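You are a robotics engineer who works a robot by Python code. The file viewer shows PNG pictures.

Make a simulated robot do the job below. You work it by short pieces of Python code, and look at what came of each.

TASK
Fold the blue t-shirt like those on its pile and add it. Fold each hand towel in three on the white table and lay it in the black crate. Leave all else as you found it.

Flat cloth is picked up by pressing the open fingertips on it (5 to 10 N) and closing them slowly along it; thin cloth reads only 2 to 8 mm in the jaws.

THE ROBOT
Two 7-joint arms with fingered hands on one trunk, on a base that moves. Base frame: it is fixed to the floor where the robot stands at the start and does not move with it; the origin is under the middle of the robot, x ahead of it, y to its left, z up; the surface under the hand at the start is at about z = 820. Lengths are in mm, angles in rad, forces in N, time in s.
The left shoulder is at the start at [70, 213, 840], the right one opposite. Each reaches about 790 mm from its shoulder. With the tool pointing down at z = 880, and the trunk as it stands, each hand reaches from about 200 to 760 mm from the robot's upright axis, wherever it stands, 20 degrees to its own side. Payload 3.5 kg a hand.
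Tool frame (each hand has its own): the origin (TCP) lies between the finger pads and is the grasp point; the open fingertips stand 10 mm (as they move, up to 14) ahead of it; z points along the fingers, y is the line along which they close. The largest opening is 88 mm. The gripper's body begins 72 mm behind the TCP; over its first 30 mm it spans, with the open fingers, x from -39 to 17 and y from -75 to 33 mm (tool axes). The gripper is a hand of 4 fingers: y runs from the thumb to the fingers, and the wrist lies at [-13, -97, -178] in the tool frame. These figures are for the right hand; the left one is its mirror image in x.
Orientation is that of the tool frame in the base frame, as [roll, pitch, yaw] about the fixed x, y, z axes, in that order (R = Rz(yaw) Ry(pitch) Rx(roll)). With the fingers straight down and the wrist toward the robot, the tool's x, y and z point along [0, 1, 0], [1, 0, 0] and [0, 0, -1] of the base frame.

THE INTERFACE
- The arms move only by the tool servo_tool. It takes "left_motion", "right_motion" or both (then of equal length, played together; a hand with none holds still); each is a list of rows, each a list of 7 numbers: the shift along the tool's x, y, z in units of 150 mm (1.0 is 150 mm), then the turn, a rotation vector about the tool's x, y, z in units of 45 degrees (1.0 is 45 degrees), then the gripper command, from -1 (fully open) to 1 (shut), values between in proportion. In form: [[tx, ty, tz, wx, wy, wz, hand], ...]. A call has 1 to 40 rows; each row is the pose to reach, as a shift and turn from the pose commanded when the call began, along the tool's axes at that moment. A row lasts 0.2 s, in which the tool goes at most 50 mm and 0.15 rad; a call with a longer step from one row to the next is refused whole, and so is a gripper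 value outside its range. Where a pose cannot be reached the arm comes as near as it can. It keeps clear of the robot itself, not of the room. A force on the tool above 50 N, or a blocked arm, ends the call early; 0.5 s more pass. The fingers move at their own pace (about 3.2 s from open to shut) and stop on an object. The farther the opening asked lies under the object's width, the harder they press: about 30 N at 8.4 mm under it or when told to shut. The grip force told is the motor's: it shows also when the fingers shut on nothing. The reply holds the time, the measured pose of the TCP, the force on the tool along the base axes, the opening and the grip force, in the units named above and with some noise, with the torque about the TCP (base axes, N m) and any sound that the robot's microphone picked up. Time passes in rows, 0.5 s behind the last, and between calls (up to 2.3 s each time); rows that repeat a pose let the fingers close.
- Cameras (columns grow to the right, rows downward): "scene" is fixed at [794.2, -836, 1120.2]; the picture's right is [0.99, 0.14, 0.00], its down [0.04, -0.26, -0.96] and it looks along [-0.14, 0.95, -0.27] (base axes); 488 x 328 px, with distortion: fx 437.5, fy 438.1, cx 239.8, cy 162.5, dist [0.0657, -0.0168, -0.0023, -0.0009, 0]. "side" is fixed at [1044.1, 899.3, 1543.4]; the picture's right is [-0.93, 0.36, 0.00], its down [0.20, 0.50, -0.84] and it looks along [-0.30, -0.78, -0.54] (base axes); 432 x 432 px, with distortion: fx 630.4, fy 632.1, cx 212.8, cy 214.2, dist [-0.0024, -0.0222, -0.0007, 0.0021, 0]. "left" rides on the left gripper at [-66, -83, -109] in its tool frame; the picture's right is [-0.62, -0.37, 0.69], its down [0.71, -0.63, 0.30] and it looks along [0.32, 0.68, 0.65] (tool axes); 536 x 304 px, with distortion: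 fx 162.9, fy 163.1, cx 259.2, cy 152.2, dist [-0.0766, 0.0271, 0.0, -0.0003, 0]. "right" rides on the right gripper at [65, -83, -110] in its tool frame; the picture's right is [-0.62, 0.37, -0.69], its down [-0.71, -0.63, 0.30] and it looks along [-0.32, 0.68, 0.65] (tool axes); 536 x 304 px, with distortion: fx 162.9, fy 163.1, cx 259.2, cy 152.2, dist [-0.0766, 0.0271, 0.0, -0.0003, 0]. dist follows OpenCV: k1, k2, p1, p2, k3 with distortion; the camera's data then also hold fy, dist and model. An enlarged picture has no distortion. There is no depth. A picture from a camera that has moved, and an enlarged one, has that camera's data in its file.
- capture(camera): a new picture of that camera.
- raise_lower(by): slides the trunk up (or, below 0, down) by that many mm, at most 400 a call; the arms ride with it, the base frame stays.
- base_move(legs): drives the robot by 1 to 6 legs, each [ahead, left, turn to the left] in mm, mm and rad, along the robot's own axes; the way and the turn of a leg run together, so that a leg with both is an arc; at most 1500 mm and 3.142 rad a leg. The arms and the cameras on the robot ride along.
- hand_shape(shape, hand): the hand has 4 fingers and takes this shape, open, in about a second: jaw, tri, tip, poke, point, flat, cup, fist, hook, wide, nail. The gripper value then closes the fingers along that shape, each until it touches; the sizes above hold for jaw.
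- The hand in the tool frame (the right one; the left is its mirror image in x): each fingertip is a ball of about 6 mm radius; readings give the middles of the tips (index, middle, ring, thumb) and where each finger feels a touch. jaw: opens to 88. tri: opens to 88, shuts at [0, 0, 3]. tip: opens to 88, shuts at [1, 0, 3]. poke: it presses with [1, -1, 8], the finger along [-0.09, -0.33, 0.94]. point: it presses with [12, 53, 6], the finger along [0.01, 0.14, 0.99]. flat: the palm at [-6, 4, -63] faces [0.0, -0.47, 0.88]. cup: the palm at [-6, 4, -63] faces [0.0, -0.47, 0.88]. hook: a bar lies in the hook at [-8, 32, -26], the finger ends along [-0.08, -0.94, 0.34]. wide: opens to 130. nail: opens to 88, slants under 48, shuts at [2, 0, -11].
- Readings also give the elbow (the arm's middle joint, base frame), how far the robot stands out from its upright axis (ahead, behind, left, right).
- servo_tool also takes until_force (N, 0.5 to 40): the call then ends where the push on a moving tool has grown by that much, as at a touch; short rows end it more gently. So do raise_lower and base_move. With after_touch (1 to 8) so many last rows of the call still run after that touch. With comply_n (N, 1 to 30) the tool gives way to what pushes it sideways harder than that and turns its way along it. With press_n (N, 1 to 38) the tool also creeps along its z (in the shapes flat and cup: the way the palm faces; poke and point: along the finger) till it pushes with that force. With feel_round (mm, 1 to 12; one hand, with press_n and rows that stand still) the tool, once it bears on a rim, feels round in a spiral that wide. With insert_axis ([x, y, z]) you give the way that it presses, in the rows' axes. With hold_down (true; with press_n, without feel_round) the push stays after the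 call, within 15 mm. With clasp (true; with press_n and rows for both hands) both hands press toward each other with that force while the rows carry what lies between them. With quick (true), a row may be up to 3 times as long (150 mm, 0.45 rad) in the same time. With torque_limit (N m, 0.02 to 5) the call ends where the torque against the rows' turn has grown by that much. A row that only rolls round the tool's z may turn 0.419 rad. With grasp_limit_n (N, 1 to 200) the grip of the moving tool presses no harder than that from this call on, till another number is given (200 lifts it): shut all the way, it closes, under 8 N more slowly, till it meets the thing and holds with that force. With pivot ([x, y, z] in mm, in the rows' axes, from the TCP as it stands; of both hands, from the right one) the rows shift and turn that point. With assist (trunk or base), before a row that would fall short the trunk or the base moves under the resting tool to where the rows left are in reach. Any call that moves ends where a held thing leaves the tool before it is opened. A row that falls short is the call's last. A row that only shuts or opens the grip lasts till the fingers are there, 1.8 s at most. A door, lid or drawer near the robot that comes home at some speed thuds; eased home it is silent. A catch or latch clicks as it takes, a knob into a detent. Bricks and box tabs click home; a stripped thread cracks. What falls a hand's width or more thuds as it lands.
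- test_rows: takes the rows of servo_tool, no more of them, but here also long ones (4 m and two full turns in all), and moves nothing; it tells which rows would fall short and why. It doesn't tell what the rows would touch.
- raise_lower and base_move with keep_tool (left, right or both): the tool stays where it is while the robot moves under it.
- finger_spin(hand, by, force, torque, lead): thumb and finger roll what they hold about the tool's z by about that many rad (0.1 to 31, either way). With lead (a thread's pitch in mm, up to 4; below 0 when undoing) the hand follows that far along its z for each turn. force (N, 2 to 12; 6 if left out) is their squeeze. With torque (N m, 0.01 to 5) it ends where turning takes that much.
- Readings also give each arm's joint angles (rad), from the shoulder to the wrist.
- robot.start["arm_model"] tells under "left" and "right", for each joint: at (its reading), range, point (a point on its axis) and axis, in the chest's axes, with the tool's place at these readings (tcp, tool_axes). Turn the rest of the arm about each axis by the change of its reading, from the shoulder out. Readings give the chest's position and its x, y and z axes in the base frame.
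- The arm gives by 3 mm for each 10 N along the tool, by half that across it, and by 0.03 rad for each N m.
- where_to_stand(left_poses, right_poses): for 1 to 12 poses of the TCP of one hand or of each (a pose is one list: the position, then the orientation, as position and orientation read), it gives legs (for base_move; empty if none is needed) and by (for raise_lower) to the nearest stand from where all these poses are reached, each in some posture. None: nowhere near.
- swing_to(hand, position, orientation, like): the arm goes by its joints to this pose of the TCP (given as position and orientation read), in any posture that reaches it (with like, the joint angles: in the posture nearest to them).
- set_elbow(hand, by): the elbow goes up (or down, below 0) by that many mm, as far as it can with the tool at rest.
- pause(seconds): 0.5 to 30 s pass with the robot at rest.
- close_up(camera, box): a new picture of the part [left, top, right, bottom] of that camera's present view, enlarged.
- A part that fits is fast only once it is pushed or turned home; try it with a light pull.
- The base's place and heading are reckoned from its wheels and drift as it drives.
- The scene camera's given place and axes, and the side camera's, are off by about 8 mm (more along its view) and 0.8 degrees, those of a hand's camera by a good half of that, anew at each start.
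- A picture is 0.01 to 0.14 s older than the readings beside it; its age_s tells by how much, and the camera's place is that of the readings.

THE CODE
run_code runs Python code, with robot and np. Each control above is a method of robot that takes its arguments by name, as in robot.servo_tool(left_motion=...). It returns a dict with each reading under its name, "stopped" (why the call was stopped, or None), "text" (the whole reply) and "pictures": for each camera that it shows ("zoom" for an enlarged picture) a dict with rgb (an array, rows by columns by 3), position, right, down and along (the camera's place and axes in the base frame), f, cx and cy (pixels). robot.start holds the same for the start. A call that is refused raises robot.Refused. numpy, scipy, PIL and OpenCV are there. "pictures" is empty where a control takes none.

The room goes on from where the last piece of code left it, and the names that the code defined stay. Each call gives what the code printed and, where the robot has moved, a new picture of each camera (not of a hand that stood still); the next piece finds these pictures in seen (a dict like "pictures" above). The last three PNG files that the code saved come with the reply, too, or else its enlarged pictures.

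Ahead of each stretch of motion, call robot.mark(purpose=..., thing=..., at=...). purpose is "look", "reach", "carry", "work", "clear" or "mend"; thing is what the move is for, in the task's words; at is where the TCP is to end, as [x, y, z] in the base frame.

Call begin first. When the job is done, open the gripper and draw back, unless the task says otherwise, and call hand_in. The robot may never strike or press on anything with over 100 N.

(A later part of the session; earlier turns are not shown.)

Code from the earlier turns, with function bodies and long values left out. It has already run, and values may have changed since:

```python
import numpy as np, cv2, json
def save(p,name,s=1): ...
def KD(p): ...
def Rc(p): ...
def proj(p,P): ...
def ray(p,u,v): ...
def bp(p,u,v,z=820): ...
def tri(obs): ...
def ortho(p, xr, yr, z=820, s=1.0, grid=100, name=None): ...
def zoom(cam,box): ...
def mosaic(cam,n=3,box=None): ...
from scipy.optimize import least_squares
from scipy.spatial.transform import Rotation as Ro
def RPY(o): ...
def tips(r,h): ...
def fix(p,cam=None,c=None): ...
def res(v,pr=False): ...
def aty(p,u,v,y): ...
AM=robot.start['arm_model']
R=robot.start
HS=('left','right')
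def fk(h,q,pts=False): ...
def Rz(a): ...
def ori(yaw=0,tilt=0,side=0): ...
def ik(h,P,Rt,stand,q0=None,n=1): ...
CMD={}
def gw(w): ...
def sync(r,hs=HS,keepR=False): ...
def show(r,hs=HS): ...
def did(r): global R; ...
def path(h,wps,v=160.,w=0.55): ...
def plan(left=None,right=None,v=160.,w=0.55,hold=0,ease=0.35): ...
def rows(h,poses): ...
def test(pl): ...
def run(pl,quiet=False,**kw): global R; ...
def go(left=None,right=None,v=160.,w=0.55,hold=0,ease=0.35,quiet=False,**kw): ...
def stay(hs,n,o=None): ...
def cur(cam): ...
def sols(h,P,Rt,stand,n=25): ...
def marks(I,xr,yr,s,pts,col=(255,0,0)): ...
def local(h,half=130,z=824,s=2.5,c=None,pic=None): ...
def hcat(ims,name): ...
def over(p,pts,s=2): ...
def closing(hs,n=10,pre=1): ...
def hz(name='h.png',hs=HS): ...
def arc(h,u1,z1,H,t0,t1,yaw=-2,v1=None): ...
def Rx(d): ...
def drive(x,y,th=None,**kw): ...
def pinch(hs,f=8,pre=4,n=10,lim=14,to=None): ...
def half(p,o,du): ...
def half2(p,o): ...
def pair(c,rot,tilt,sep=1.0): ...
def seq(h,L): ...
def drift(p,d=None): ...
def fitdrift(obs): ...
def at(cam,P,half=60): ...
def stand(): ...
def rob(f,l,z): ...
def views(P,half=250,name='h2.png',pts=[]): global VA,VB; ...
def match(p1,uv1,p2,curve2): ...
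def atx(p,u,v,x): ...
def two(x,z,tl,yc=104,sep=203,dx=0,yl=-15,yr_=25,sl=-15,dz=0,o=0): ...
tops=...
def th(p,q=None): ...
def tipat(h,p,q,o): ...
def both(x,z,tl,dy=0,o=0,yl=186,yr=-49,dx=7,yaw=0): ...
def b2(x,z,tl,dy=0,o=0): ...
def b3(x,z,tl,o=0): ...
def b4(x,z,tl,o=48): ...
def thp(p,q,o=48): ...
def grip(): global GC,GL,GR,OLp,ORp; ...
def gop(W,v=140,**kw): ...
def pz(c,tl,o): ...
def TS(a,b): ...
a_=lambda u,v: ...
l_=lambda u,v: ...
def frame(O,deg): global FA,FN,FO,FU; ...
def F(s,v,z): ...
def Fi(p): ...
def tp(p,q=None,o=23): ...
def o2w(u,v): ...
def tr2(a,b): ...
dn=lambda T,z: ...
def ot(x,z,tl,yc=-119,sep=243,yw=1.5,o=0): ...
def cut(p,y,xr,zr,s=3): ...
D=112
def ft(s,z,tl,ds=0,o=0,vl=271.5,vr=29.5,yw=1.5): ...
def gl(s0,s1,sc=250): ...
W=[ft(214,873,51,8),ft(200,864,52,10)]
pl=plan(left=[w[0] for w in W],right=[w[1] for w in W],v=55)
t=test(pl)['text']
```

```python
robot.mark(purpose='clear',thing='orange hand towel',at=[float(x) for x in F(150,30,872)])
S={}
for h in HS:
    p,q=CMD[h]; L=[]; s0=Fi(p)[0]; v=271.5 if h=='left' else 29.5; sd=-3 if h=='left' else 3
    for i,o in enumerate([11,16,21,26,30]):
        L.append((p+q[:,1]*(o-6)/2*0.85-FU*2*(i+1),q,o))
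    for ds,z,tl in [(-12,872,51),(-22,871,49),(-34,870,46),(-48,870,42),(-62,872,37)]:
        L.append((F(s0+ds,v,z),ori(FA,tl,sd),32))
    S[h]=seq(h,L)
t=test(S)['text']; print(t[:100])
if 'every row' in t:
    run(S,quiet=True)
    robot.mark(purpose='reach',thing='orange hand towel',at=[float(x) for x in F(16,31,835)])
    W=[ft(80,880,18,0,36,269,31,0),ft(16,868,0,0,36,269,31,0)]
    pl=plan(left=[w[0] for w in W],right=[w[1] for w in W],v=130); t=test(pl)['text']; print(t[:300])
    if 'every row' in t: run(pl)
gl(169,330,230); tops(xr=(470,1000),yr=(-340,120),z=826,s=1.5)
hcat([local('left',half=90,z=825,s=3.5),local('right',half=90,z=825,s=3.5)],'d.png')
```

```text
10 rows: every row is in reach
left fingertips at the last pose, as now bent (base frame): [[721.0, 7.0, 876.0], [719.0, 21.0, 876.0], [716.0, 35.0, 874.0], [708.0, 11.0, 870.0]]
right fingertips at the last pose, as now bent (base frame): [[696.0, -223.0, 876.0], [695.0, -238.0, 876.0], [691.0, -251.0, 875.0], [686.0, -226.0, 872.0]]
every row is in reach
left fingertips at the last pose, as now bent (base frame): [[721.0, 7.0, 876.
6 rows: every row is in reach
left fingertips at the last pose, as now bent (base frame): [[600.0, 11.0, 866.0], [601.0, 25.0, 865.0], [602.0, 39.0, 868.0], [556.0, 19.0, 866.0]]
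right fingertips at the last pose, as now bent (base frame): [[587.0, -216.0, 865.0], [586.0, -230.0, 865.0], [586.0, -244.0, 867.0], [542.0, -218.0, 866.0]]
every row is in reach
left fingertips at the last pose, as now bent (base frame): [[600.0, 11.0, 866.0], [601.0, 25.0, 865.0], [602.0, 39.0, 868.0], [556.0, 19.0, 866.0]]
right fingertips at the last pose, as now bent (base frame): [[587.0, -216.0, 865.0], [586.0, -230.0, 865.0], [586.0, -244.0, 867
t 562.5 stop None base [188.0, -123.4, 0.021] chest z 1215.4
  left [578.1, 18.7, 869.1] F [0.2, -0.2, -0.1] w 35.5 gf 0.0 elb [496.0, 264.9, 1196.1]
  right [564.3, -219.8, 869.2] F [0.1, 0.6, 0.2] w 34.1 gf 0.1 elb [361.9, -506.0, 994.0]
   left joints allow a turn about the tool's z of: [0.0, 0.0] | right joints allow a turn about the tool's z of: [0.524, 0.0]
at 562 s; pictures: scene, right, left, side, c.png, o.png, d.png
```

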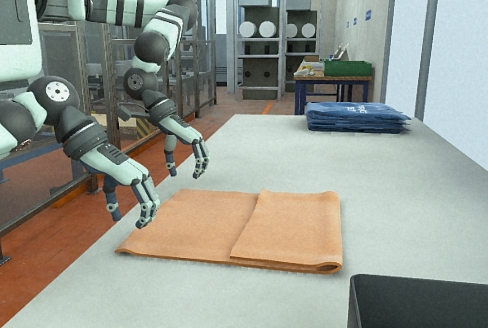

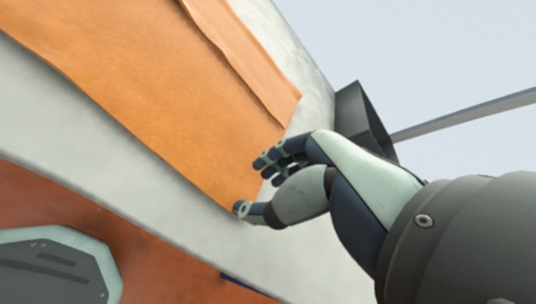

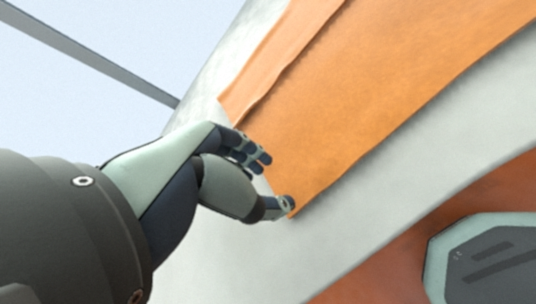

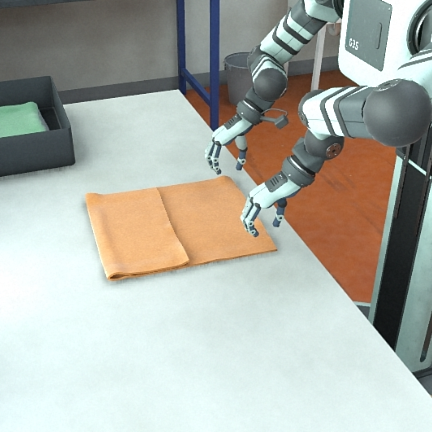

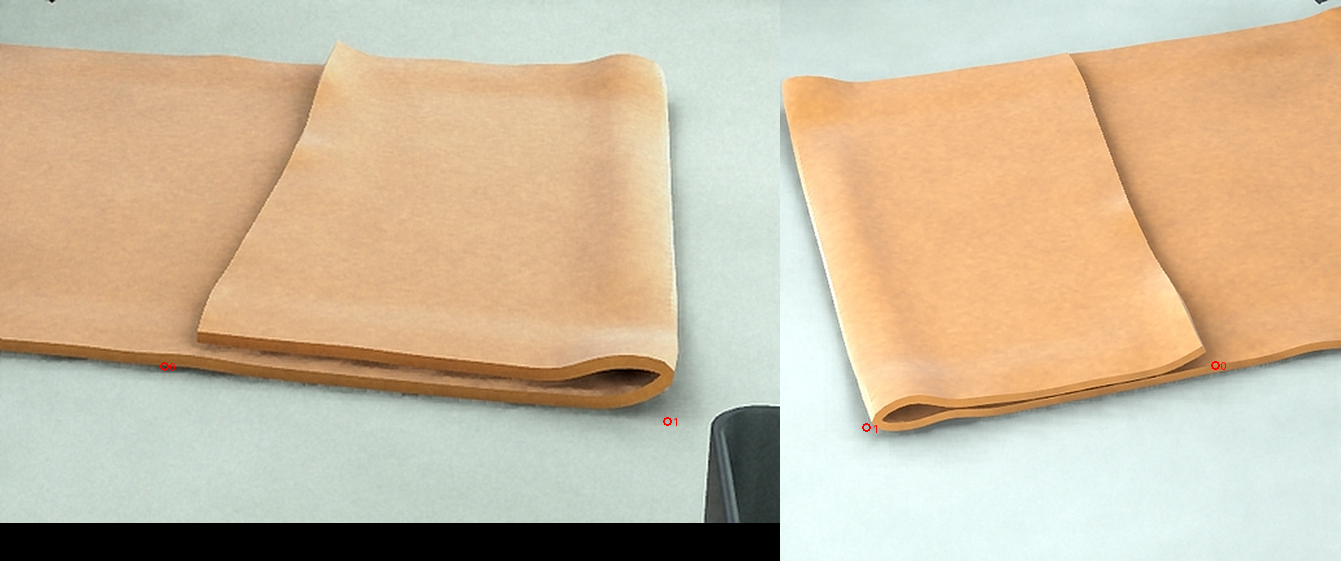

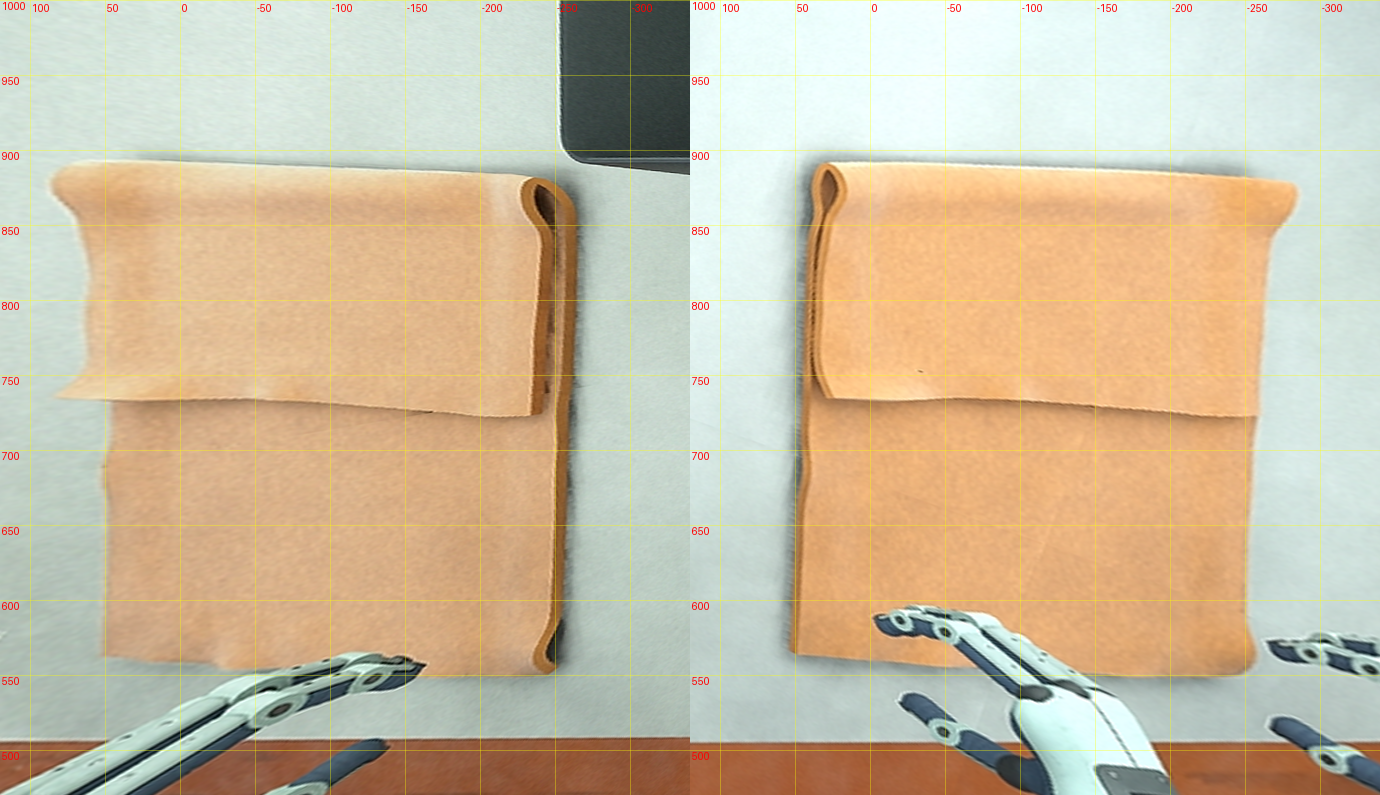

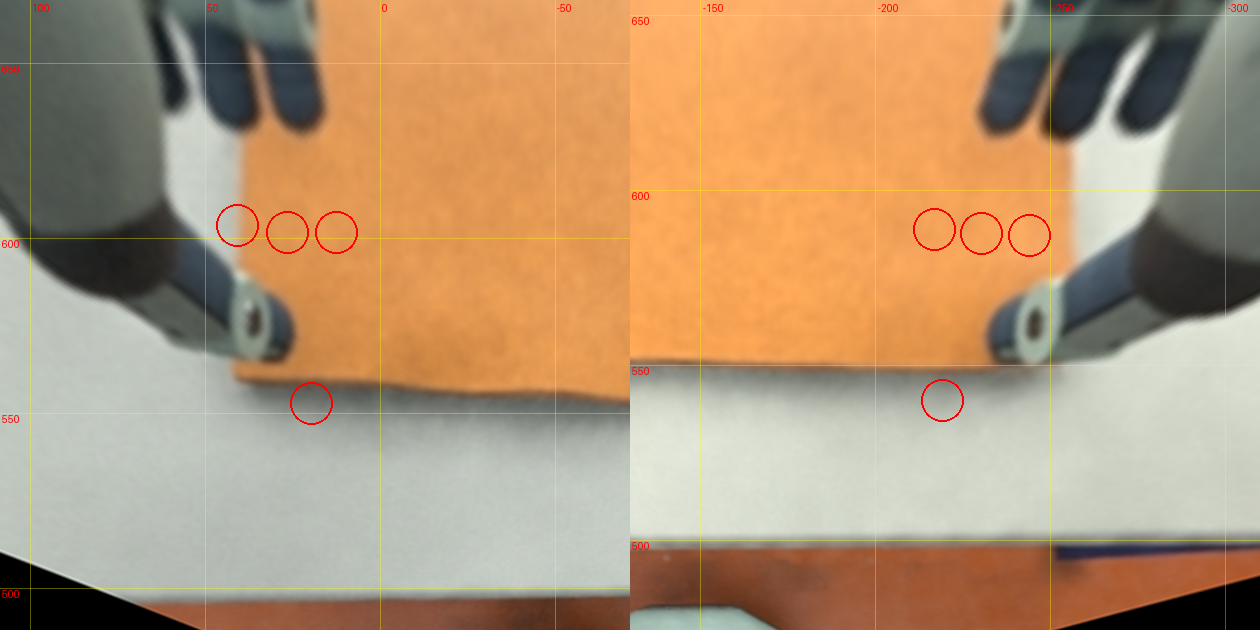

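```python
frame((548,-255.5),-2.4)
def ft(s,z,tl,ds=0,o=0,vl=266,vr=31,yw=0): return (F(s+ds,vl,z),ori(FA+yw,tl,-3),o),(F(s,vr,z),ori(FA-yw,tl,3),o)
D=140
W=[ft(16,848,0,0,36),ft(16,830,0,0,36),ft(22,868,0),ft(48,912,-10),ft(80,938,-22),ft(228-D,915,-40),ft(238-D,890,-52),ft(285-D,876,-55),ft(340-D,885,-30)]
pl=plan(left=[w[0] for w in W],right=[w[1] for w in W],v=110); t=test(pl)['text']; print(t[:700])
print(R['left_joint angles'],R['right_joint angles'])
```

```text
20 rows: right hand would fall short: row 8, 9, 10, 11, 12, 13, 14, 15, 16, 17, 18, 19, 20 (row 8: joint 3, 6 at its end (1 is at the shoulder); short by 4.0 mm and 0.017 rad; another posture of the arm reaches the last pose; with assist the robot looks for a place from which the rows are in reach)
left fingertips at the last pose, as now bent (base frame): [[778.0, -4.0, 872.0], [778.0, 10.0, 871.0], [779.0, 24.0, 873.0], [735.0, 3.0, 896.0]]
right fingertips at the last pose, as now bent (base frame): [[767.0, -228.0, 871.0], [766.0, -242.0, 871.0], [767.0, -257.0, 873.0], [726.0, -232.0, 895.0]]
right hand would fall short: row 8, 9, 10, 11, 12, 13, 14, 15, 16, 17, 18, 19, 20 (row 8: joint 3, 6 at its end (1 is at the shoulder); short by 4.0 mm and 0.017 rad; another posture of the arm reaches the last pose; with assist the robot looks for a place from which the rows are in reach)
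left fingertips at the last pose, as now bent (base frame): [[778.0, -4.0, 872.0], [778.0, 10.0, 871.0], [779.0, 24.0, 873.0], [735.0, 3.0, 896.0]]
right fingertips at the last pose, as now bent (base frame): [[767.0, -228.0, 871.0], [766.0, -242.0, 871.0], [767.0, -257.0, 873.0], [726.0, -232.0, 895.0]]
[1.543, 0.702, 1.108, 2.32, 1.066, 0.977, -0.159] [0.351, 0.709, 2.023, 2.351, -0.302, 1.595, -2.117]
at 562 s; pictures: scene, side
```

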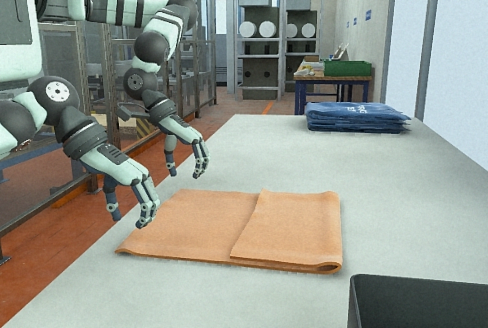

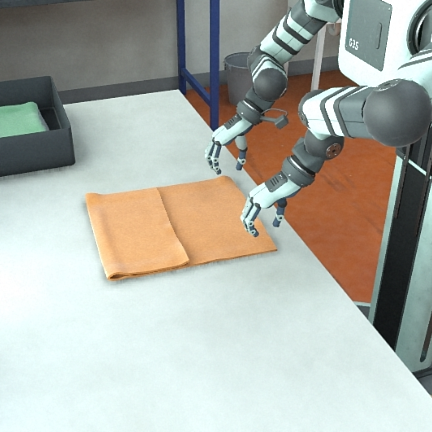

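```python
print(np.array(AM['right']['range']).round(2))
st=stand(); P,Q=CMD['right']
lo,hi=np.array(AM['right']['range']).T
# walk along the self-motion
def selfmo(h,P,Q,st,q0,sgn,n=60):
    x,y,th,zc=st; Rb=Rz(th); Pc=Rb.T@(np.array(P)-[x,y,zc]); Rc_=Rb.T@Q
    def e(q):
        T,Rr=fk(h,q); return np.r_[T-Pc,200*Ro.from_matrix(Rr@Rc_.T).as_rotvec()]
    q=np.array(q0,float); out=[]; prev=None
    for k in range(n):
        for it in range(4):
            J=np.array([(e(q+1e-5*np.eye(7)[i])-e(q))/1e-5 for i in range(7)]).T; q=q-np.linalg.pinv(J)@e(q)
        out.append(q.copy()); nv=np.linalg.svd(J)[2][-1]
        if prev is None: nv=nv*np.sign(nv[0])*sgn
        elif nv@prev<0: nv=-nv
        prev=nv; q=q+0.08*nv
    return np.array(out)
Qs=selfmo('right',P,Q,st,R['right_joint angles'],1,50)
for q in Qs[::3]: print(q.round(2), 'OUT' if ((q<lo)|(q>hi)).any() else '')
```

```text
[[-1.15  2.97]
 [-0.4   2.57]
 [-2.57  2.57]
 [ 0.03  2.51]
 [-1.47  1.47]
 [-2.01  2.01]
 [-3.    3.  ]]
[ 0.32  0.69  2.06  2.32 -0.34  1.58 -2.19] 
[ 0.42  0.71  1.93  2.32 -0.5   1.59 -2.25] 
[ 0.52  0.72  1.79  2.32 -0.66  1.59 -2.3 ] 
[ 0.62  0.73  1.65  2.31 -0.82  1.6  -2.35] 
[ 0.72  0.72  1.51  2.31 -0.97  1.61 -2.4 ] 
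[ 0.83  0.69  1.36  2.3  -1.12  1.63 -2.44] 
[ 0.93  0.66  1.22  2.29 -1.28  1.64 -2.48] 
[ 1.03  0.61  1.09  2.29 -1.43  1.66 -2.52] 
[ 1.13  0.55  0.95  2.28 -1.59  1.69 -2.55] OUT
[ 1.23  0.48  0.82  2.26 -1.75  1.71 -2.56] OUT
[ 1.31  0.39  0.68  2.25 -1.9   1.75 -2.57] OUT
[ 1.39  0.29  0.55  2.24 -2.05  1.78 -2.56] OUT
[ 1.46  0.17  0.43  2.23 -2.2   1.82 -2.54] OUT
[ 1.51  0.05  0.3   2.22 -2.34  1.86 -2.5 ] OUT
[ 1.55 -0.09  0.18  2.21 -2.48  1.89 -2.45] OUT
[ 1.58 -0.22  0.05  2.2  -2.61  1.92 -2.39] OUT
[ 1.58 -0.36 -0.08  2.2  -2.73  1.95 -2.32] OUT
at 562 s; pictures: none, as the robot has not moved
```

```python
def allik(h,P,Q,st,n=60,m=.04):
    x,y,th,zc=st; Rb=Rz(th); Pc=Rb.T@(np.array(P)-[x,y,zc]); Rc_=Rb.T@Q
    lo,hi=np.array(AM[h]['range']).T; lo=lo+m; hi=hi-m; rs=np.random.RandomState(1); out=[]
    for k in range(n):
        s0=rs.uniform(lo,hi)
        def f(q):
            T,Rr=fk(h,q); return np.r_[T-Pc,200*Ro.from_matrix(Rr@Rc_.T).as_rotvec(),0.05*(q-s0)]
        s=least_squares(f,s0,bounds=(lo,hi),max_nfev=50)
        if np.linalg.norm(s.fun[:6])<1: out.append(s.x)
    return np.array(out)
for nm,w in [('pinch',ft(16,830,0)),('mid',ft(80,938,-22)),('-40',ft(228-D,915,-40)),('end-40',ft(285-D,872,-40)),('end',ft(285-D,876,-55))]:
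    A=allik('right',w[1][0],w[1][1],st,30)
    for sg in (1,-1):
        B=A[np.sign(A[:,5])==sg] if len(A) else A
        if len(B): print(nm,sg,len(B),B.min(0).round(2),B.max(0).round(2))
```

```text
pinch 1 14 [ 0.22 -0.36  0.29  2.19 -1.32  0.86 -2.77] [1.93 0.7  2.2  2.24 1.35 1.48 0.83]
mid 1 4 [ 1.71  0.35  0.76  1.92  0.79  0.01 -0.13] [2.11 0.56 1.35 1.98 1.31 0.19 0.03]
mid -1 7 [ 2.25 -0.36 -0.02  2.   -0.23 -0.08  0.13] [ 2.39  0.19  0.52  2.02  0.53 -0.04  0.41]
-40 -1 12 [ 1.69 -0.36 -0.21  1.53 -0.49 -0.53 -0.37] [ 2.18  0.42  1.24  1.68  1.27 -0.19  0.51]
end-40 -1 11 [ 1.45 -0.35 -0.41  0.96 -0.67 -0.66 -0.78] [ 1.93  0.27  1.48  1.32  1.42 -0.04  0.68]
end -1 13 [ 1.31 -0.24 -0.22  0.07 -1.16 -1.51 -0.83] [ 1.74 -0.    0.5   0.94  1.16 -1.09  1.25]
at 562 s; pictures: none, as the robot has not moved
```

```python
q0=np.array(R['right_joint angles']); x,y,th,zc=st; Rb=Rz(th)
tgt=F(16,31,885); Qt=ori(FA,0,3)
A=allik('right',tgt,Qt,st,60); B=A[A[:,6]>-1.2]
res=[]
for q1 in B:
    tr=[]
    for t in np.linspace(0,1,21):
        T,Rr,Pj=fk('right',q0+(q1-q0)*t,True); tr.append(np.r_[Rb@T+[x,y,zc],Rb@Pj[3]+[x,y,zc]])
    tr=np.array(tr); res.append((np.abs(q1-q0).max(),q1,tr))
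res.sort(key=lambda r:r[0])
for d,q1,tr in res[::max(1,len(res)//6)]: print(round(d,2),q1.round(2),'tcp min',tr[:,:3].min(0).round(),'max',tr[:,:3].max(0).round(),'elbow end',tr[-1,3:].round())
```

```text
2.74 [1.68 0.32 1.   2.34 1.43 0.87 0.62] tcp min [ 494. -225.  870.] max [566. -56. 920.] elbow end [ 550. -398. 1232.]
2.75 [1.72 0.29 0.95 2.35 1.37 0.87 0.63] tcp min [ 490. -225.  870.] max [566. -50. 923.] elbow end [ 550. -390. 1243.]
2.78 [1.84 0.19 0.81 2.35 1.21 0.84 0.66] tcp min [ 475. -225.  869.] max [566. -31. 933.] elbow end [ 550. -364. 1275.]
2.84 [ 2.02 -0.05  0.57  2.36  0.89  0.81  0.73] tcp min [ 435. -225.  863.] max [565.   6. 953.] elbow end [ 535. -300. 1322.]
2.9 [ 2.13 -0.27  0.41  2.37  0.62  0.79  0.79] tcp min [ 395. -225.  855.] max [565.  34. 970.] elbow end [ 510. -239. 1344.]
2.93 [ 2.17 -0.36  0.35  2.37  0.52  0.78  0.81] tcp min [ 379. -225.  851.] max [565.  44. 977.] elbow end [ 499. -216. 1347.]
2.93 [ 2.17 -0.36  0.35  2.37  0.52  0.78  0.81] tcp min [ 379. -225.  851.] max [565.  44. 977.] elbow end [ 499. -216. 1347.]
at 562 s; pictures: none, as the robot has not moved
```

```python
import io,contextlib
def qtest(pl):
    with contextlib.redirect_stdout(io.StringIO()): t=test(pl)['text']
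    return t
tail=[ft(16,850,0,0,36),ft(16,830,0,0,36),ft(48,912,-10),ft(80,938,-22),ft(228-D,915,-40),ft(285-D,876,-55)]
for pre in ([(60,880,20),(70,885,0)],[(90,885,25),(100,890,-5)],[(120,885,35),(130,895,-10)],[(140,885,45),(150,900,10),(120,900,-15)],[(110,890,0),(130,900,-20)],[(200,900,10),(200,910,-25)],[(170,885,50),(200,900,20),(150,900,-10)]):
    W=[ft(s,z,tl,0,36) for s,z,tl in pre]+tail
    pl=plan(right=[w[1] for w in W],v=230,w=0.69); n=len(pl['right'])
    if n>40: pl={'right':pl['right'][1::2]+[pl['right'][-1]]}
    print(pre,n,qtest(pl)[:150].replace('\n',' '))
```

```text
[(60, 880, 20), (70, 885, 0)] 24 right hand would fall short: row 15, 16, 17, 18, 19, 20, 21, 22, 23, 24 (row 15: joint 3, 6 at its end (1 is at the shoulder); short by 5.0 mm and 0.0
[(90, 885, 25), (100, 890, -5)] 27 right hand would fall short: row 18, 19, 20, 21, 22, 23, 24, 25, 26, 27 (row 18: joint 3, 6 at its end (1 is at the shoulder); short by 7.0 mm and 0.0
[(120, 885, 35), (130, 895, -10)] 37 every row is in reach right fingertips at the last pose, as now bent (base frame): [[704.0, -226.0, 855.0], [703.0, -240.0, 855.0], [705.0, -254.0, 85
[(140, 885, 45), (150, 900, 10), (120, 900, -15)] 38 every row is in reach right fingertips at the last pose, as now bent (base frame): [[704.0, -226.0, 855.0], [703.0, -240.0, 855.0], [705.0, -254.0, 85
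[(110, 890, 0), (130, 900, -20)] 26 right hand would fall short: row 8, 9, 10, 17, 18, 19, 20, 21, 22, 23, 24, 25, 26 (row 8: joint 3, 7 at its end (1 is at the shoulder); short by 7.0 m
[(200, 900, 10), (200, 910, -25)] 39 right hand would fall short: row 8, 9, 10, 11, 12, 13, 14, 15, 16, 17, 18, 19, 28, 29, 30, 31, 32, 33, 34, 35, 36, 37, 38, 39 (row 8: joint 3, 7 at it
[(170, 885, 50), (200, 900, 20), (150, 900, -10)] 41 every row is in reach right fingertips at the last pose, as now bent (base frame): [[704.0, -226.0, 855.0], [703.0, -240.0, 855.0], [705.0, -254.0, 85
at 562 s; pictures: scene, side
```

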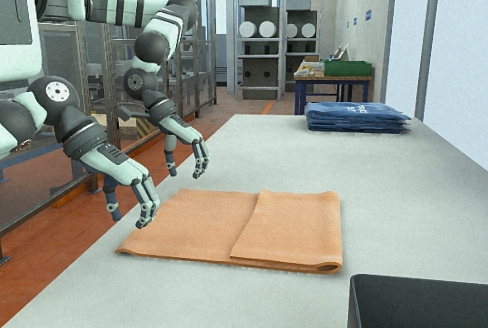

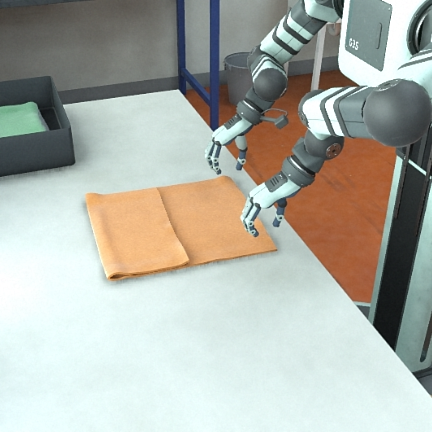

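```python
for D,top in ((112,(122,930,35)),(112,(112,928,38)),(100,(135,935,38))):
    W=[ft(16,848,0,0,36),ft(16,830,0,0,36),ft(30,875,10),ft(70,915,27),ft(*top),ft(top[0]+4,922,-12),ft(245-D,900,-38),ft(256-D,882,-50),ft(280-D,876,-53),ft(335-D,885,-30)]
    pl=plan(left=[w[0] for w in W],right=[w[1] for w in W],v=200,w=0.69); n=len(pl['right'])
    if n>40: pl={h:pl[h][1::2]+[pl[h][-1]] for h in HS}
    print(D,top,n,qtest(pl)[:330].replace('\n',' '),'\n')
```

```text
112 (122, 930, 35) 27 right hand would fall short: row 16, 17, 18, 19, 20, 21, 22, 23, 24, 25, 26, 27 (row 16: joint 3, 7 at its end (1 is at the shoulder); short by 5.0 mm and 0.14 rad; another posture of the arm reaches the last pose; with assist the robot looks for a place from which the rows are in reach) left fingertips at the last pose, as now  

112 (112, 928, 38) 28 right hand would fall short: row 17, 18, 19, 20, 21, 22, 23, 24, 25, 26, 27, 28 (row 17: joint 3, 7 at its end (1 is at the shoulder); short by 6.0 mm and 0.14 rad; another posture of the arm reaches the last pose; with assist the robot looks for a place from which the rows are in reach) left fingertips at the last pose, as now  

100 (135, 935, 38) 28 every row is in reach left fingertips at the last pose, as now bent (base frame): [[812.0, -5.0, 872.0], [813.0, 9.0, 871.0], [814.0, 23.0, 873.0], [770.0, 1.0, 896.0]] right fingertips at the last pose, as now bent (base frame): [[802.0, -230.0, 871.0], [801.0, -244.0, 871.0], [802.0, -258.0, 873.0], [761.0, -233.0, 895.0]]
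at 562 s; pictures: scene, side
```

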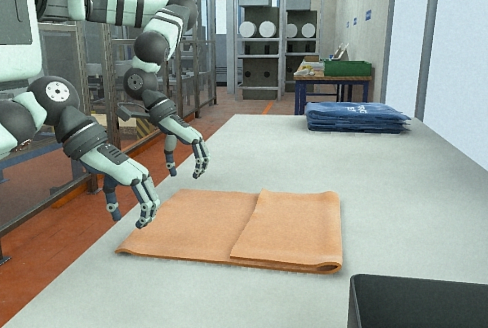

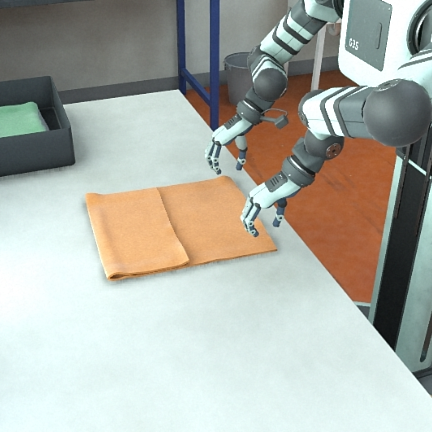

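```python
ok=0
for D,top in ((100,(135,930,42)),(100,(140,925,40)),(100,(128,925,42)),(100,(135,925,36))):
    W=[ft(16,848,0,0,36),ft(16,830,0,0,36),ft(30,875,10),ft(72,915,28),ft(*top),ft(top[0]+4,920,-12),ft(245-D,900,-38),ft(256-D,882,-50),ft(280-D,876,-53),ft(335-D,885,-30)]
    pl=plan(left=[w[0] for w in W],right=[w[1] for w in W],v=130,w=0.55); n=len(pl['right'])
    if n>40: pl={h:pl[h][1::2]+[pl[h][-1]] for h in HS}
    t=qtest(pl); ok+='every row' in t; print(D,top,n,t[:170].replace('\n',' '),'\n')
print(ok)
```

```text
100 (135, 930, 42) 30 every row is in reach left fingertips at the last pose, as now bent (base frame): [[812.0, -5.0, 872.0], [813.0, 9.0, 871.0], [814.0, 23.0, 873.0], [770.0, 1.0, 896.0]] r 

100 (140, 925, 40) 30 every row is in reach left fingertips at the last pose, as now bent (base frame): [[812.0, -5.0, 872.0], [813.0, 9.0, 871.0], [814.0, 23.0, 873.0], [770.0, 1.0, 896.0]] r 

100 (128, 925, 42) 30 every row is in reach left fingertips at the last pose, as now bent (base frame): [[812.0, -5.0, 872.0], [813.0, 9.0, 871.0], [814.0, 23.0, 873.0], [770.0, 1.0, 896.0]] r 

100 (135, 925, 36) 29 every row is in reach left fingertips at the last pose, as now bent (base frame): [[812.0, -5.0, 872.0], [813.0, 9.0, 871.0], [814.0, 23.0, 873.0], [770.0, 1.0, 896.0]] r 

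4
at 562 s; pictures: scene, side
```

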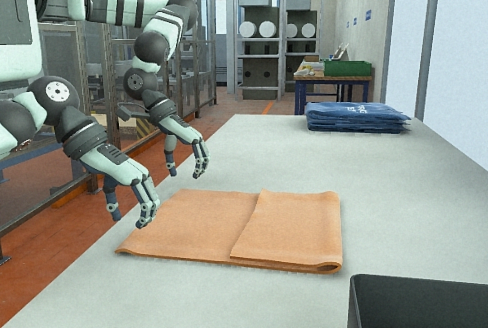

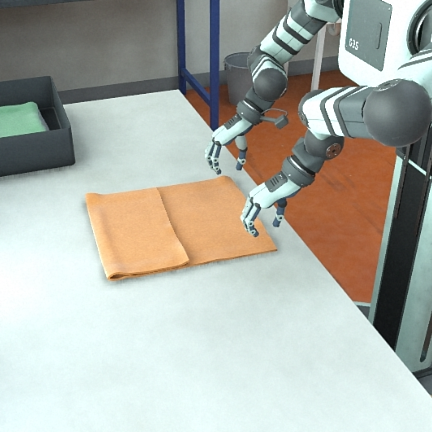

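```python
W=[ft(16,848,0,0,36),ft(16,838,0,0,36)]
pl=plan(left=[w[0] for w in W],right=[w[1] for w in W],v=70)
robot.mark(purpose='reach',thing='orange hand towel',at=[float(x) for x in F(16,31,831)])
if 'every row' in qtest(pl):
    run(pl,quiet=True)
    r=pinch(HS,f=7,pre=4,n=9,lim=14)
    a=at('scene',F(16,31,835),60); b=at('side',F(16,266,835),60)
    hcat([over(a,[],1.5),over(b,[],1.2)],'c.png'); hz('d.png'); tops(xr=(470,1000),yr=(-340,120),z=826,s=1.5)
```

```text
pressed [([574.0, 9.5, 832.2], [0.7, 0.5, 5.5]), ([564.2, -224.8, 833.2], [0.8, -0.2, 5.8])]
t 568.8 stop None base [188.0, -123.3, 0.021] chest z 1215.5
  left [574.8, 9.5, 831.3] F [1.4, 0.1, 7.7] w 9.8 gf 14.3 elb [498.0, 258.1, 1171.1]
  right [564.7, -224.7, 831.8] F [1.3, 0.9, 7.4] w 13.0 gf 14.1 elb [358.9, -516.2, 1001.0]
   left joints allow a turn about the tool's z of: [0.0, 0.0] | right joints allow a turn about the tool's z of: [0.698, 0.0]
[[[-4.8, 11.1, 2.6], [9.4, 9.1, 2.3], [23.3, 7.8, 0.7], [-0.5, -2.9, -0.1]], [[4.7, 9.8, 1.7], [-8.8, 11.2, 1.7], [-22.6, 8.6, -0.1], [0.7, -4.6, 0.3]]]
at 569 s; pictures: scene, right, left, side, c.png, d.png, o.png
```

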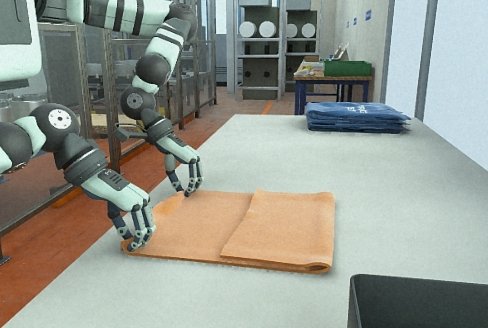

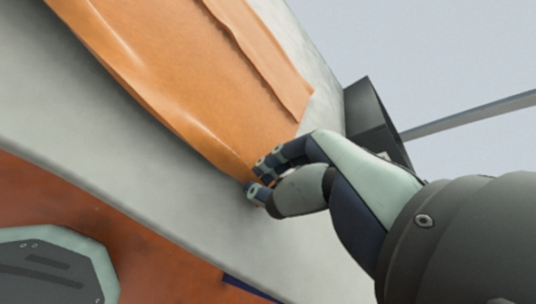

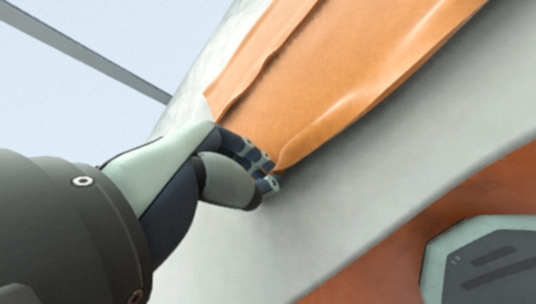

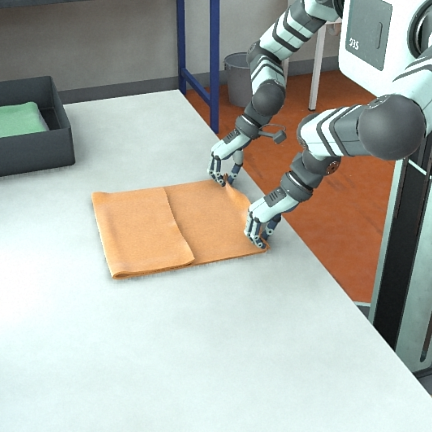

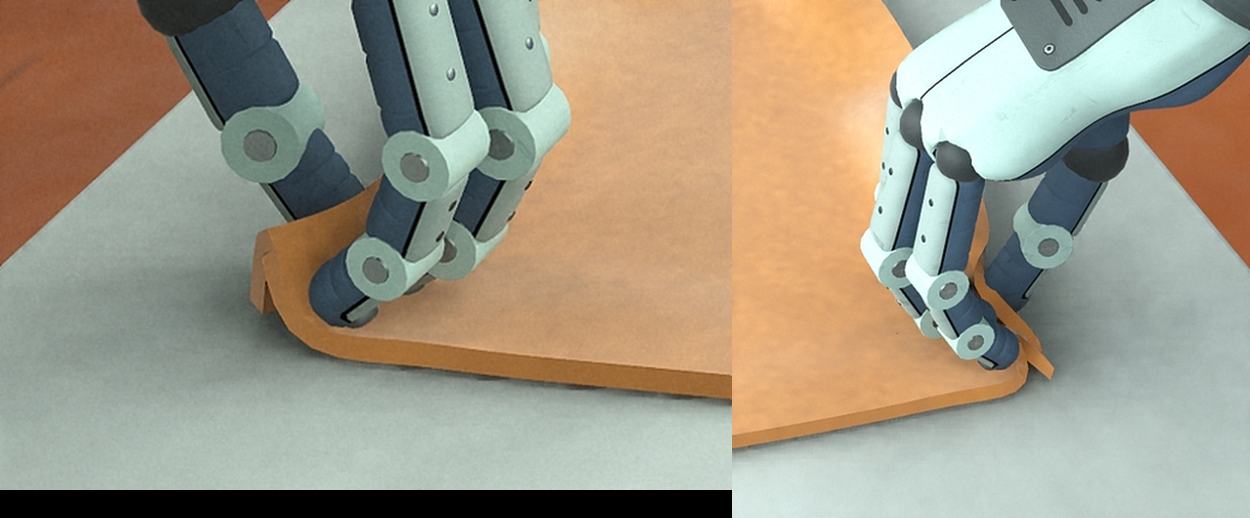

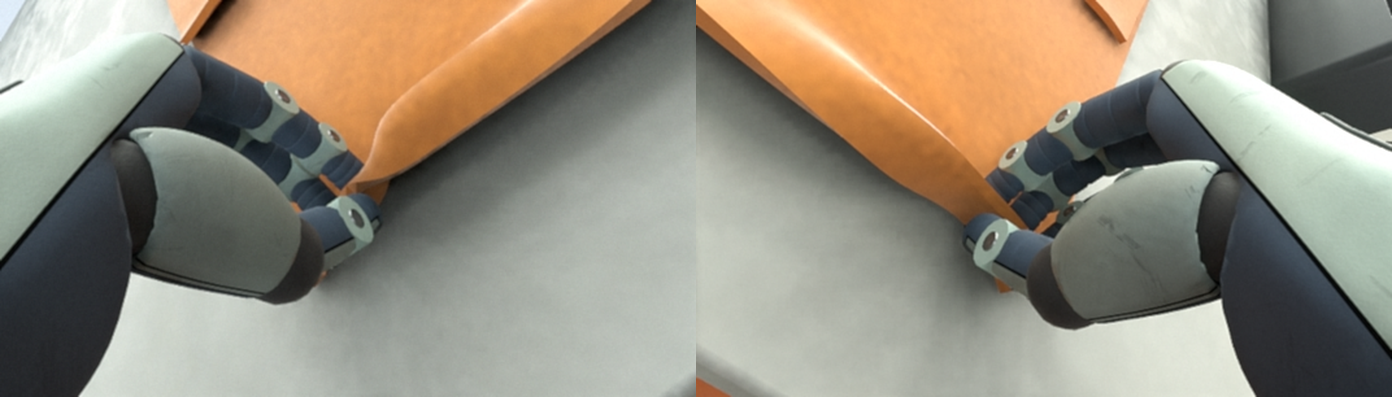

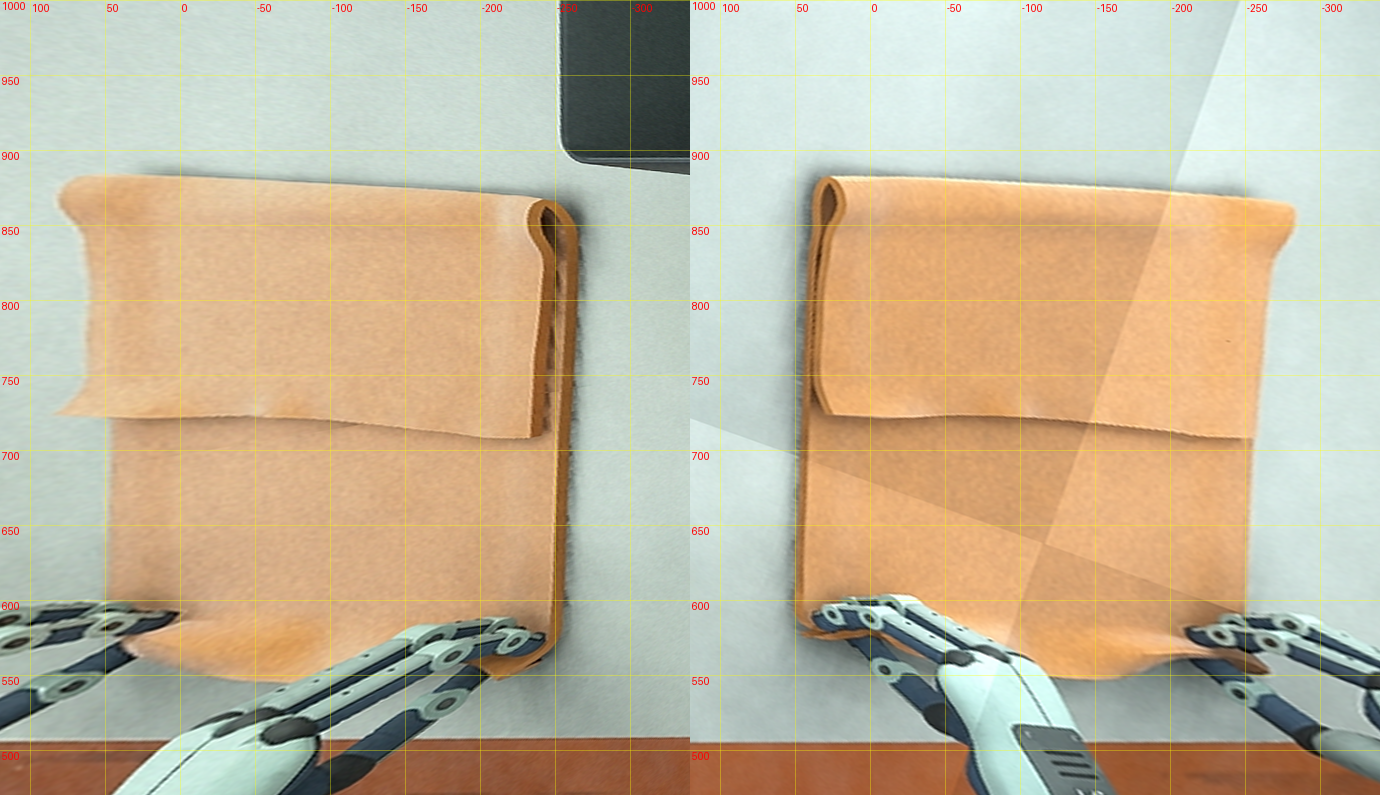

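```python
sync(R,keepR=True); D=100
W1=[ft(28,872,10),ft(72,915,28),ft(133,928,41),ft(139,922,-14)]
W2=[ft(245-D,900,-38),ft(256-D,882,-50),ft(280-D,876,-53),ft(335-D,885,-30)]
p1=plan(left=[w[0] for w in W1],right=[w[1] for w in W1],v=120,w=0.55)
keep=dict(CMD)
for h in HS: CMD[h]=(p1[h][-1][0],p1[h][-1][1])
p2=plan(left=[w[0] for w in W2],right=[w[1] for w in W2],v=120); CMD.update(keep)
t=qtest({h:p1[h]+p2[h] for h in HS}); print(len(p1['left']),t[:200])
if 'every row' in t:
    robot.mark(purpose='work',thing='orange hand towel',at=[float(x) for x in F(276,31,876)])
    run(p1); print(R['right_joint angles'])
    gl(153,320,170)
```

```text
17 every row is in reach
left fingertips at the last pose, as now bent (base frame): [[801.0, -5.0, 874.0], [800.0, 9.0, 876.0], [800.0, 23.0, 876.0], [791.0, -1.0, 884.0]]
right fingertips at the last p
t 573.5 stop None base [188.0, -123.3, 0.021] chest z 1217.2
  left [697.7, 3.9, 919.0] F [0.1, 0.0, 0.1] w 7.4 gf 14.1 elb [506.0, 55.0, 1376.1]
  right [686.5, -230.4, 918.7] F [0.0, 0.5, 0.6] w 9.0 gf 13.9 elb [532.9, -459.1, 1228.1]
   left joints allow a turn about the tool's z of: [1.92, -0.698] | right joints allow a turn about the tool's z of: [1.571, -4.538]
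[1.632, 0.541, 1.361, 1.796, 1.234, 0.365, -0.269]
at 573 s; pictures: scene, right, left, side, c.png
```

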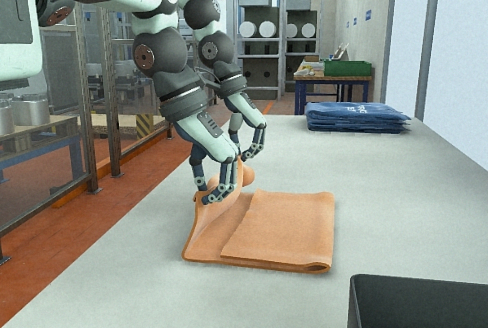

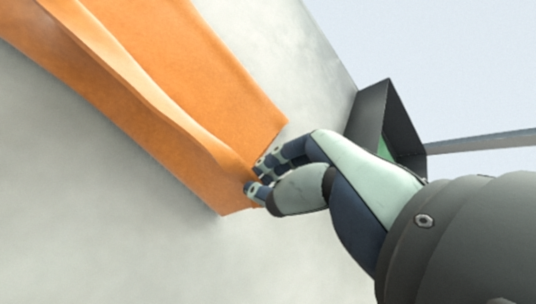

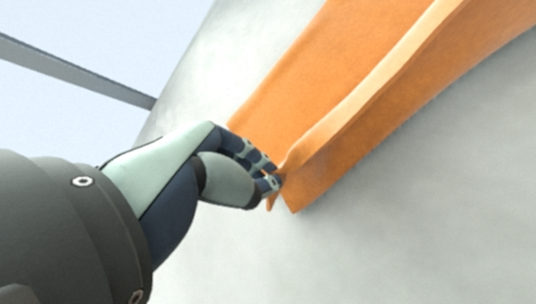

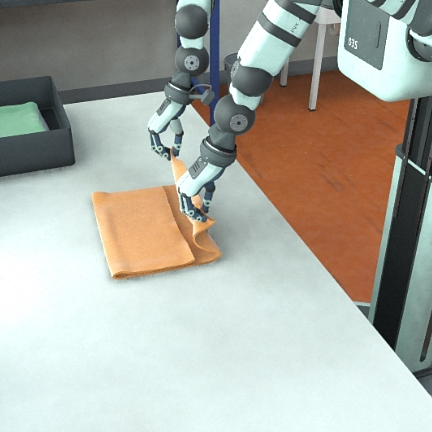

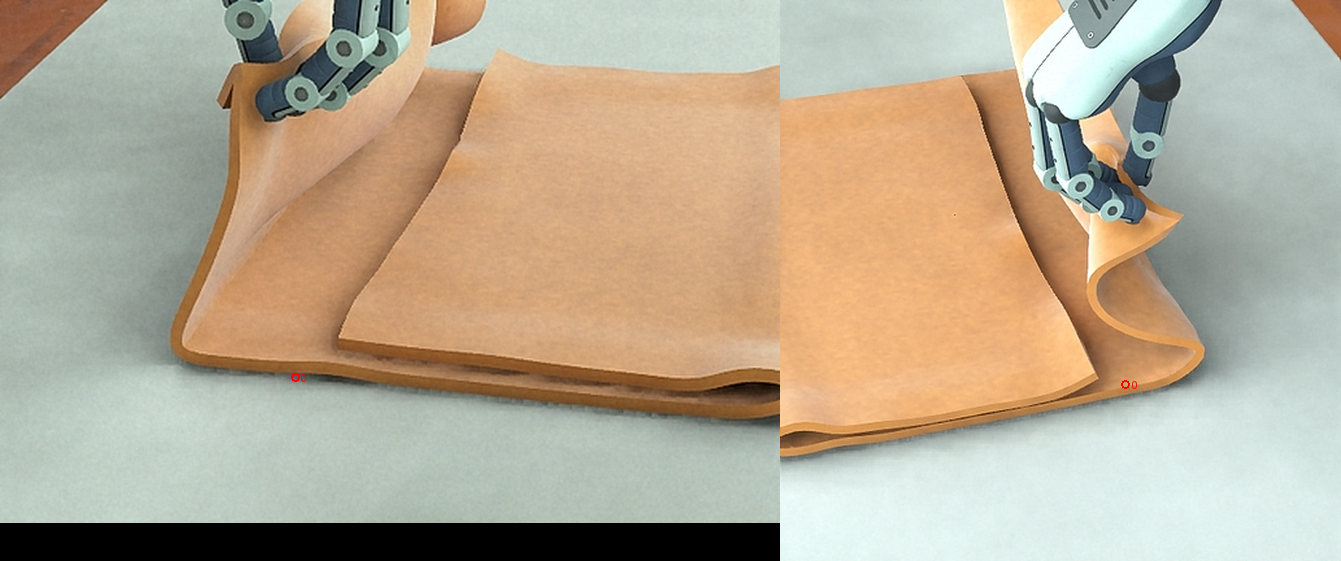

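```python
b=R['robot x, y, heading']; r=drive(b[0]+104*FU[0],b[1]+104*FU[1]); sync(R,keepR=True)
print(Fi(CMD['left'][0]),Fi(CMD['right'][0]))
W=[ft(252,902,-38,2),ft(264,882,-52,4)]
pl=plan(left=[w[0] for w in W],right=[w[1] for w in W],v=90); t=qtest(pl); print(t[:200])
if 'every row' in t: run(pl)
gl(153,320,240)
```

```text
t 575.3 stop None base [294.4, -129.1, 0.02] chest z 1217.1
  left [804.3, -1.7, 918.2] F [0.0, 0.2, -0.1] w 7.4 gf 14.4 elb [611.1, 49.0, 1375.8]
  right [793.5, -236.5, 917.8] F [0.1, 0.5, 0.4] w 9.0 gf 13.7 elb [638.0, -465.1, 1228.0]
[245.4 264.3 918.2] [244.5  29.3 917.8]
every row is in reach
left fingertips at the last pose, as now bent (base frame): [[829.0, -6.0, 874.0], [829.0, 8.0, 875.0], [829.0, 22.0, 877.0], [824.0, -2.0, 885.0]]
right fingertips at the last p
t 577.5 stop None base [294.6, -129.2, 0.02] chest z 1216.6
  left [826.5, -1.3, 882.9] F [0.0, 0.1, 0.1] w 5.9 gf 14.4 elb [656.9, 53.9, 1231.9]
  right [814.2, -234.8, 882.3] F [0.4, -0.1, 1.3] w 7.4 gf 14.0 elb [659.9, -288.9, 1191.0]
   left joints allow a turn about the tool's z of: [0.698, -0.698] | right joints allow a turn about the tool's z of: [0.698, -0.873]
at 578 s; pictures: scene, right, left, side, c.png
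```

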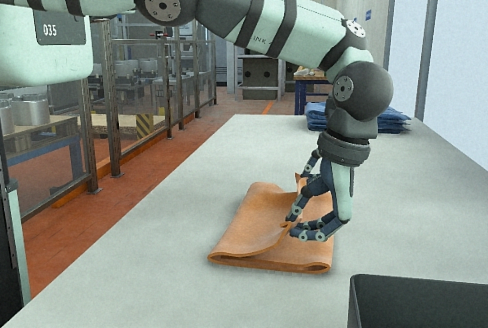

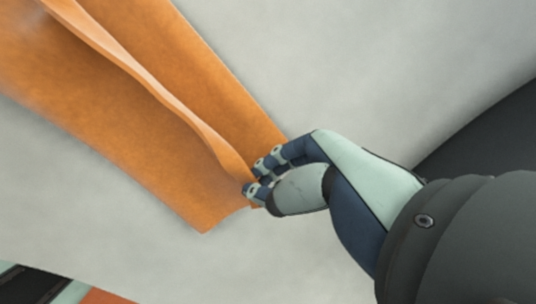

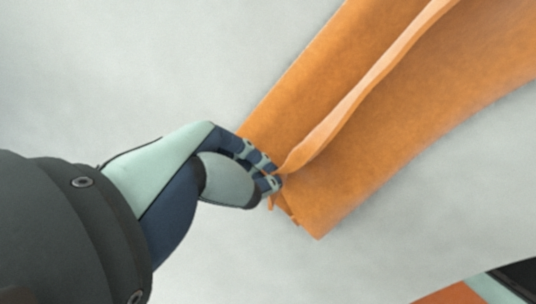

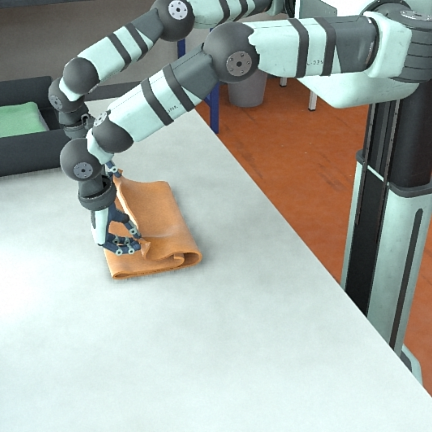

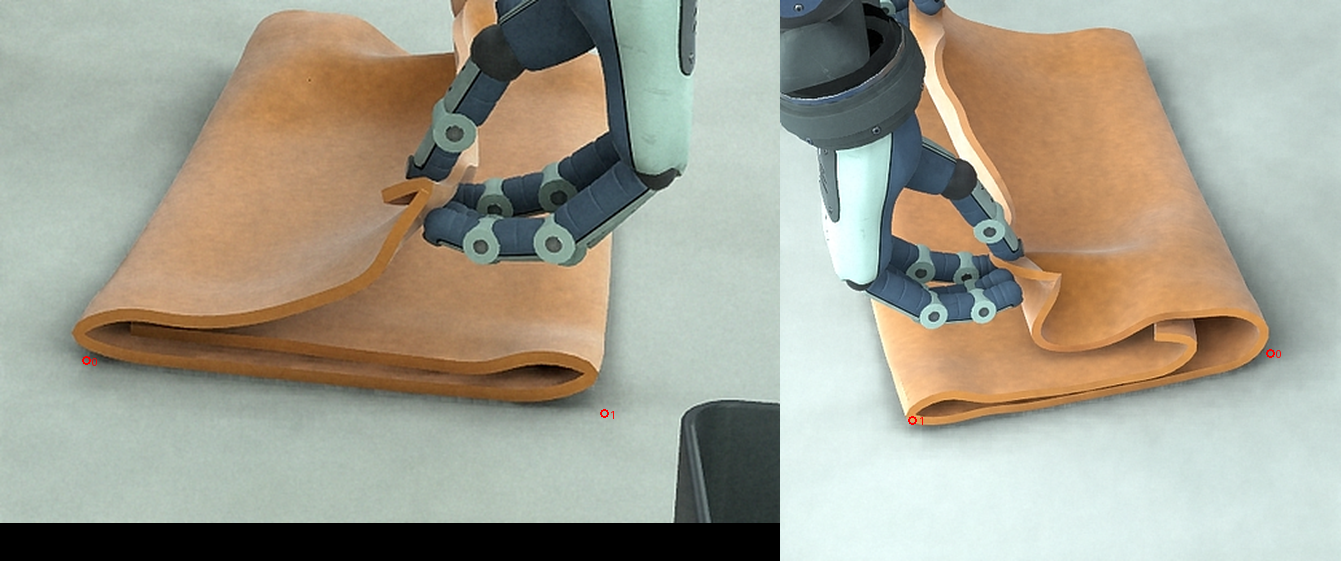

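```python
b=at('side',F(200,290,845),70); zl=fix(zoom('left',[240,150,380,270]),'left')
hcat([over(b,[],2),over(zl,[],1.5)],'c.png')
pD=drift(fix(mosaic('side',2,[95,215,215,295]),'side'))
cut(pD,42,(690,900),(810,910),5).save('d.png')
```

```text
at 578 s; pictures: c.png, d.png
```

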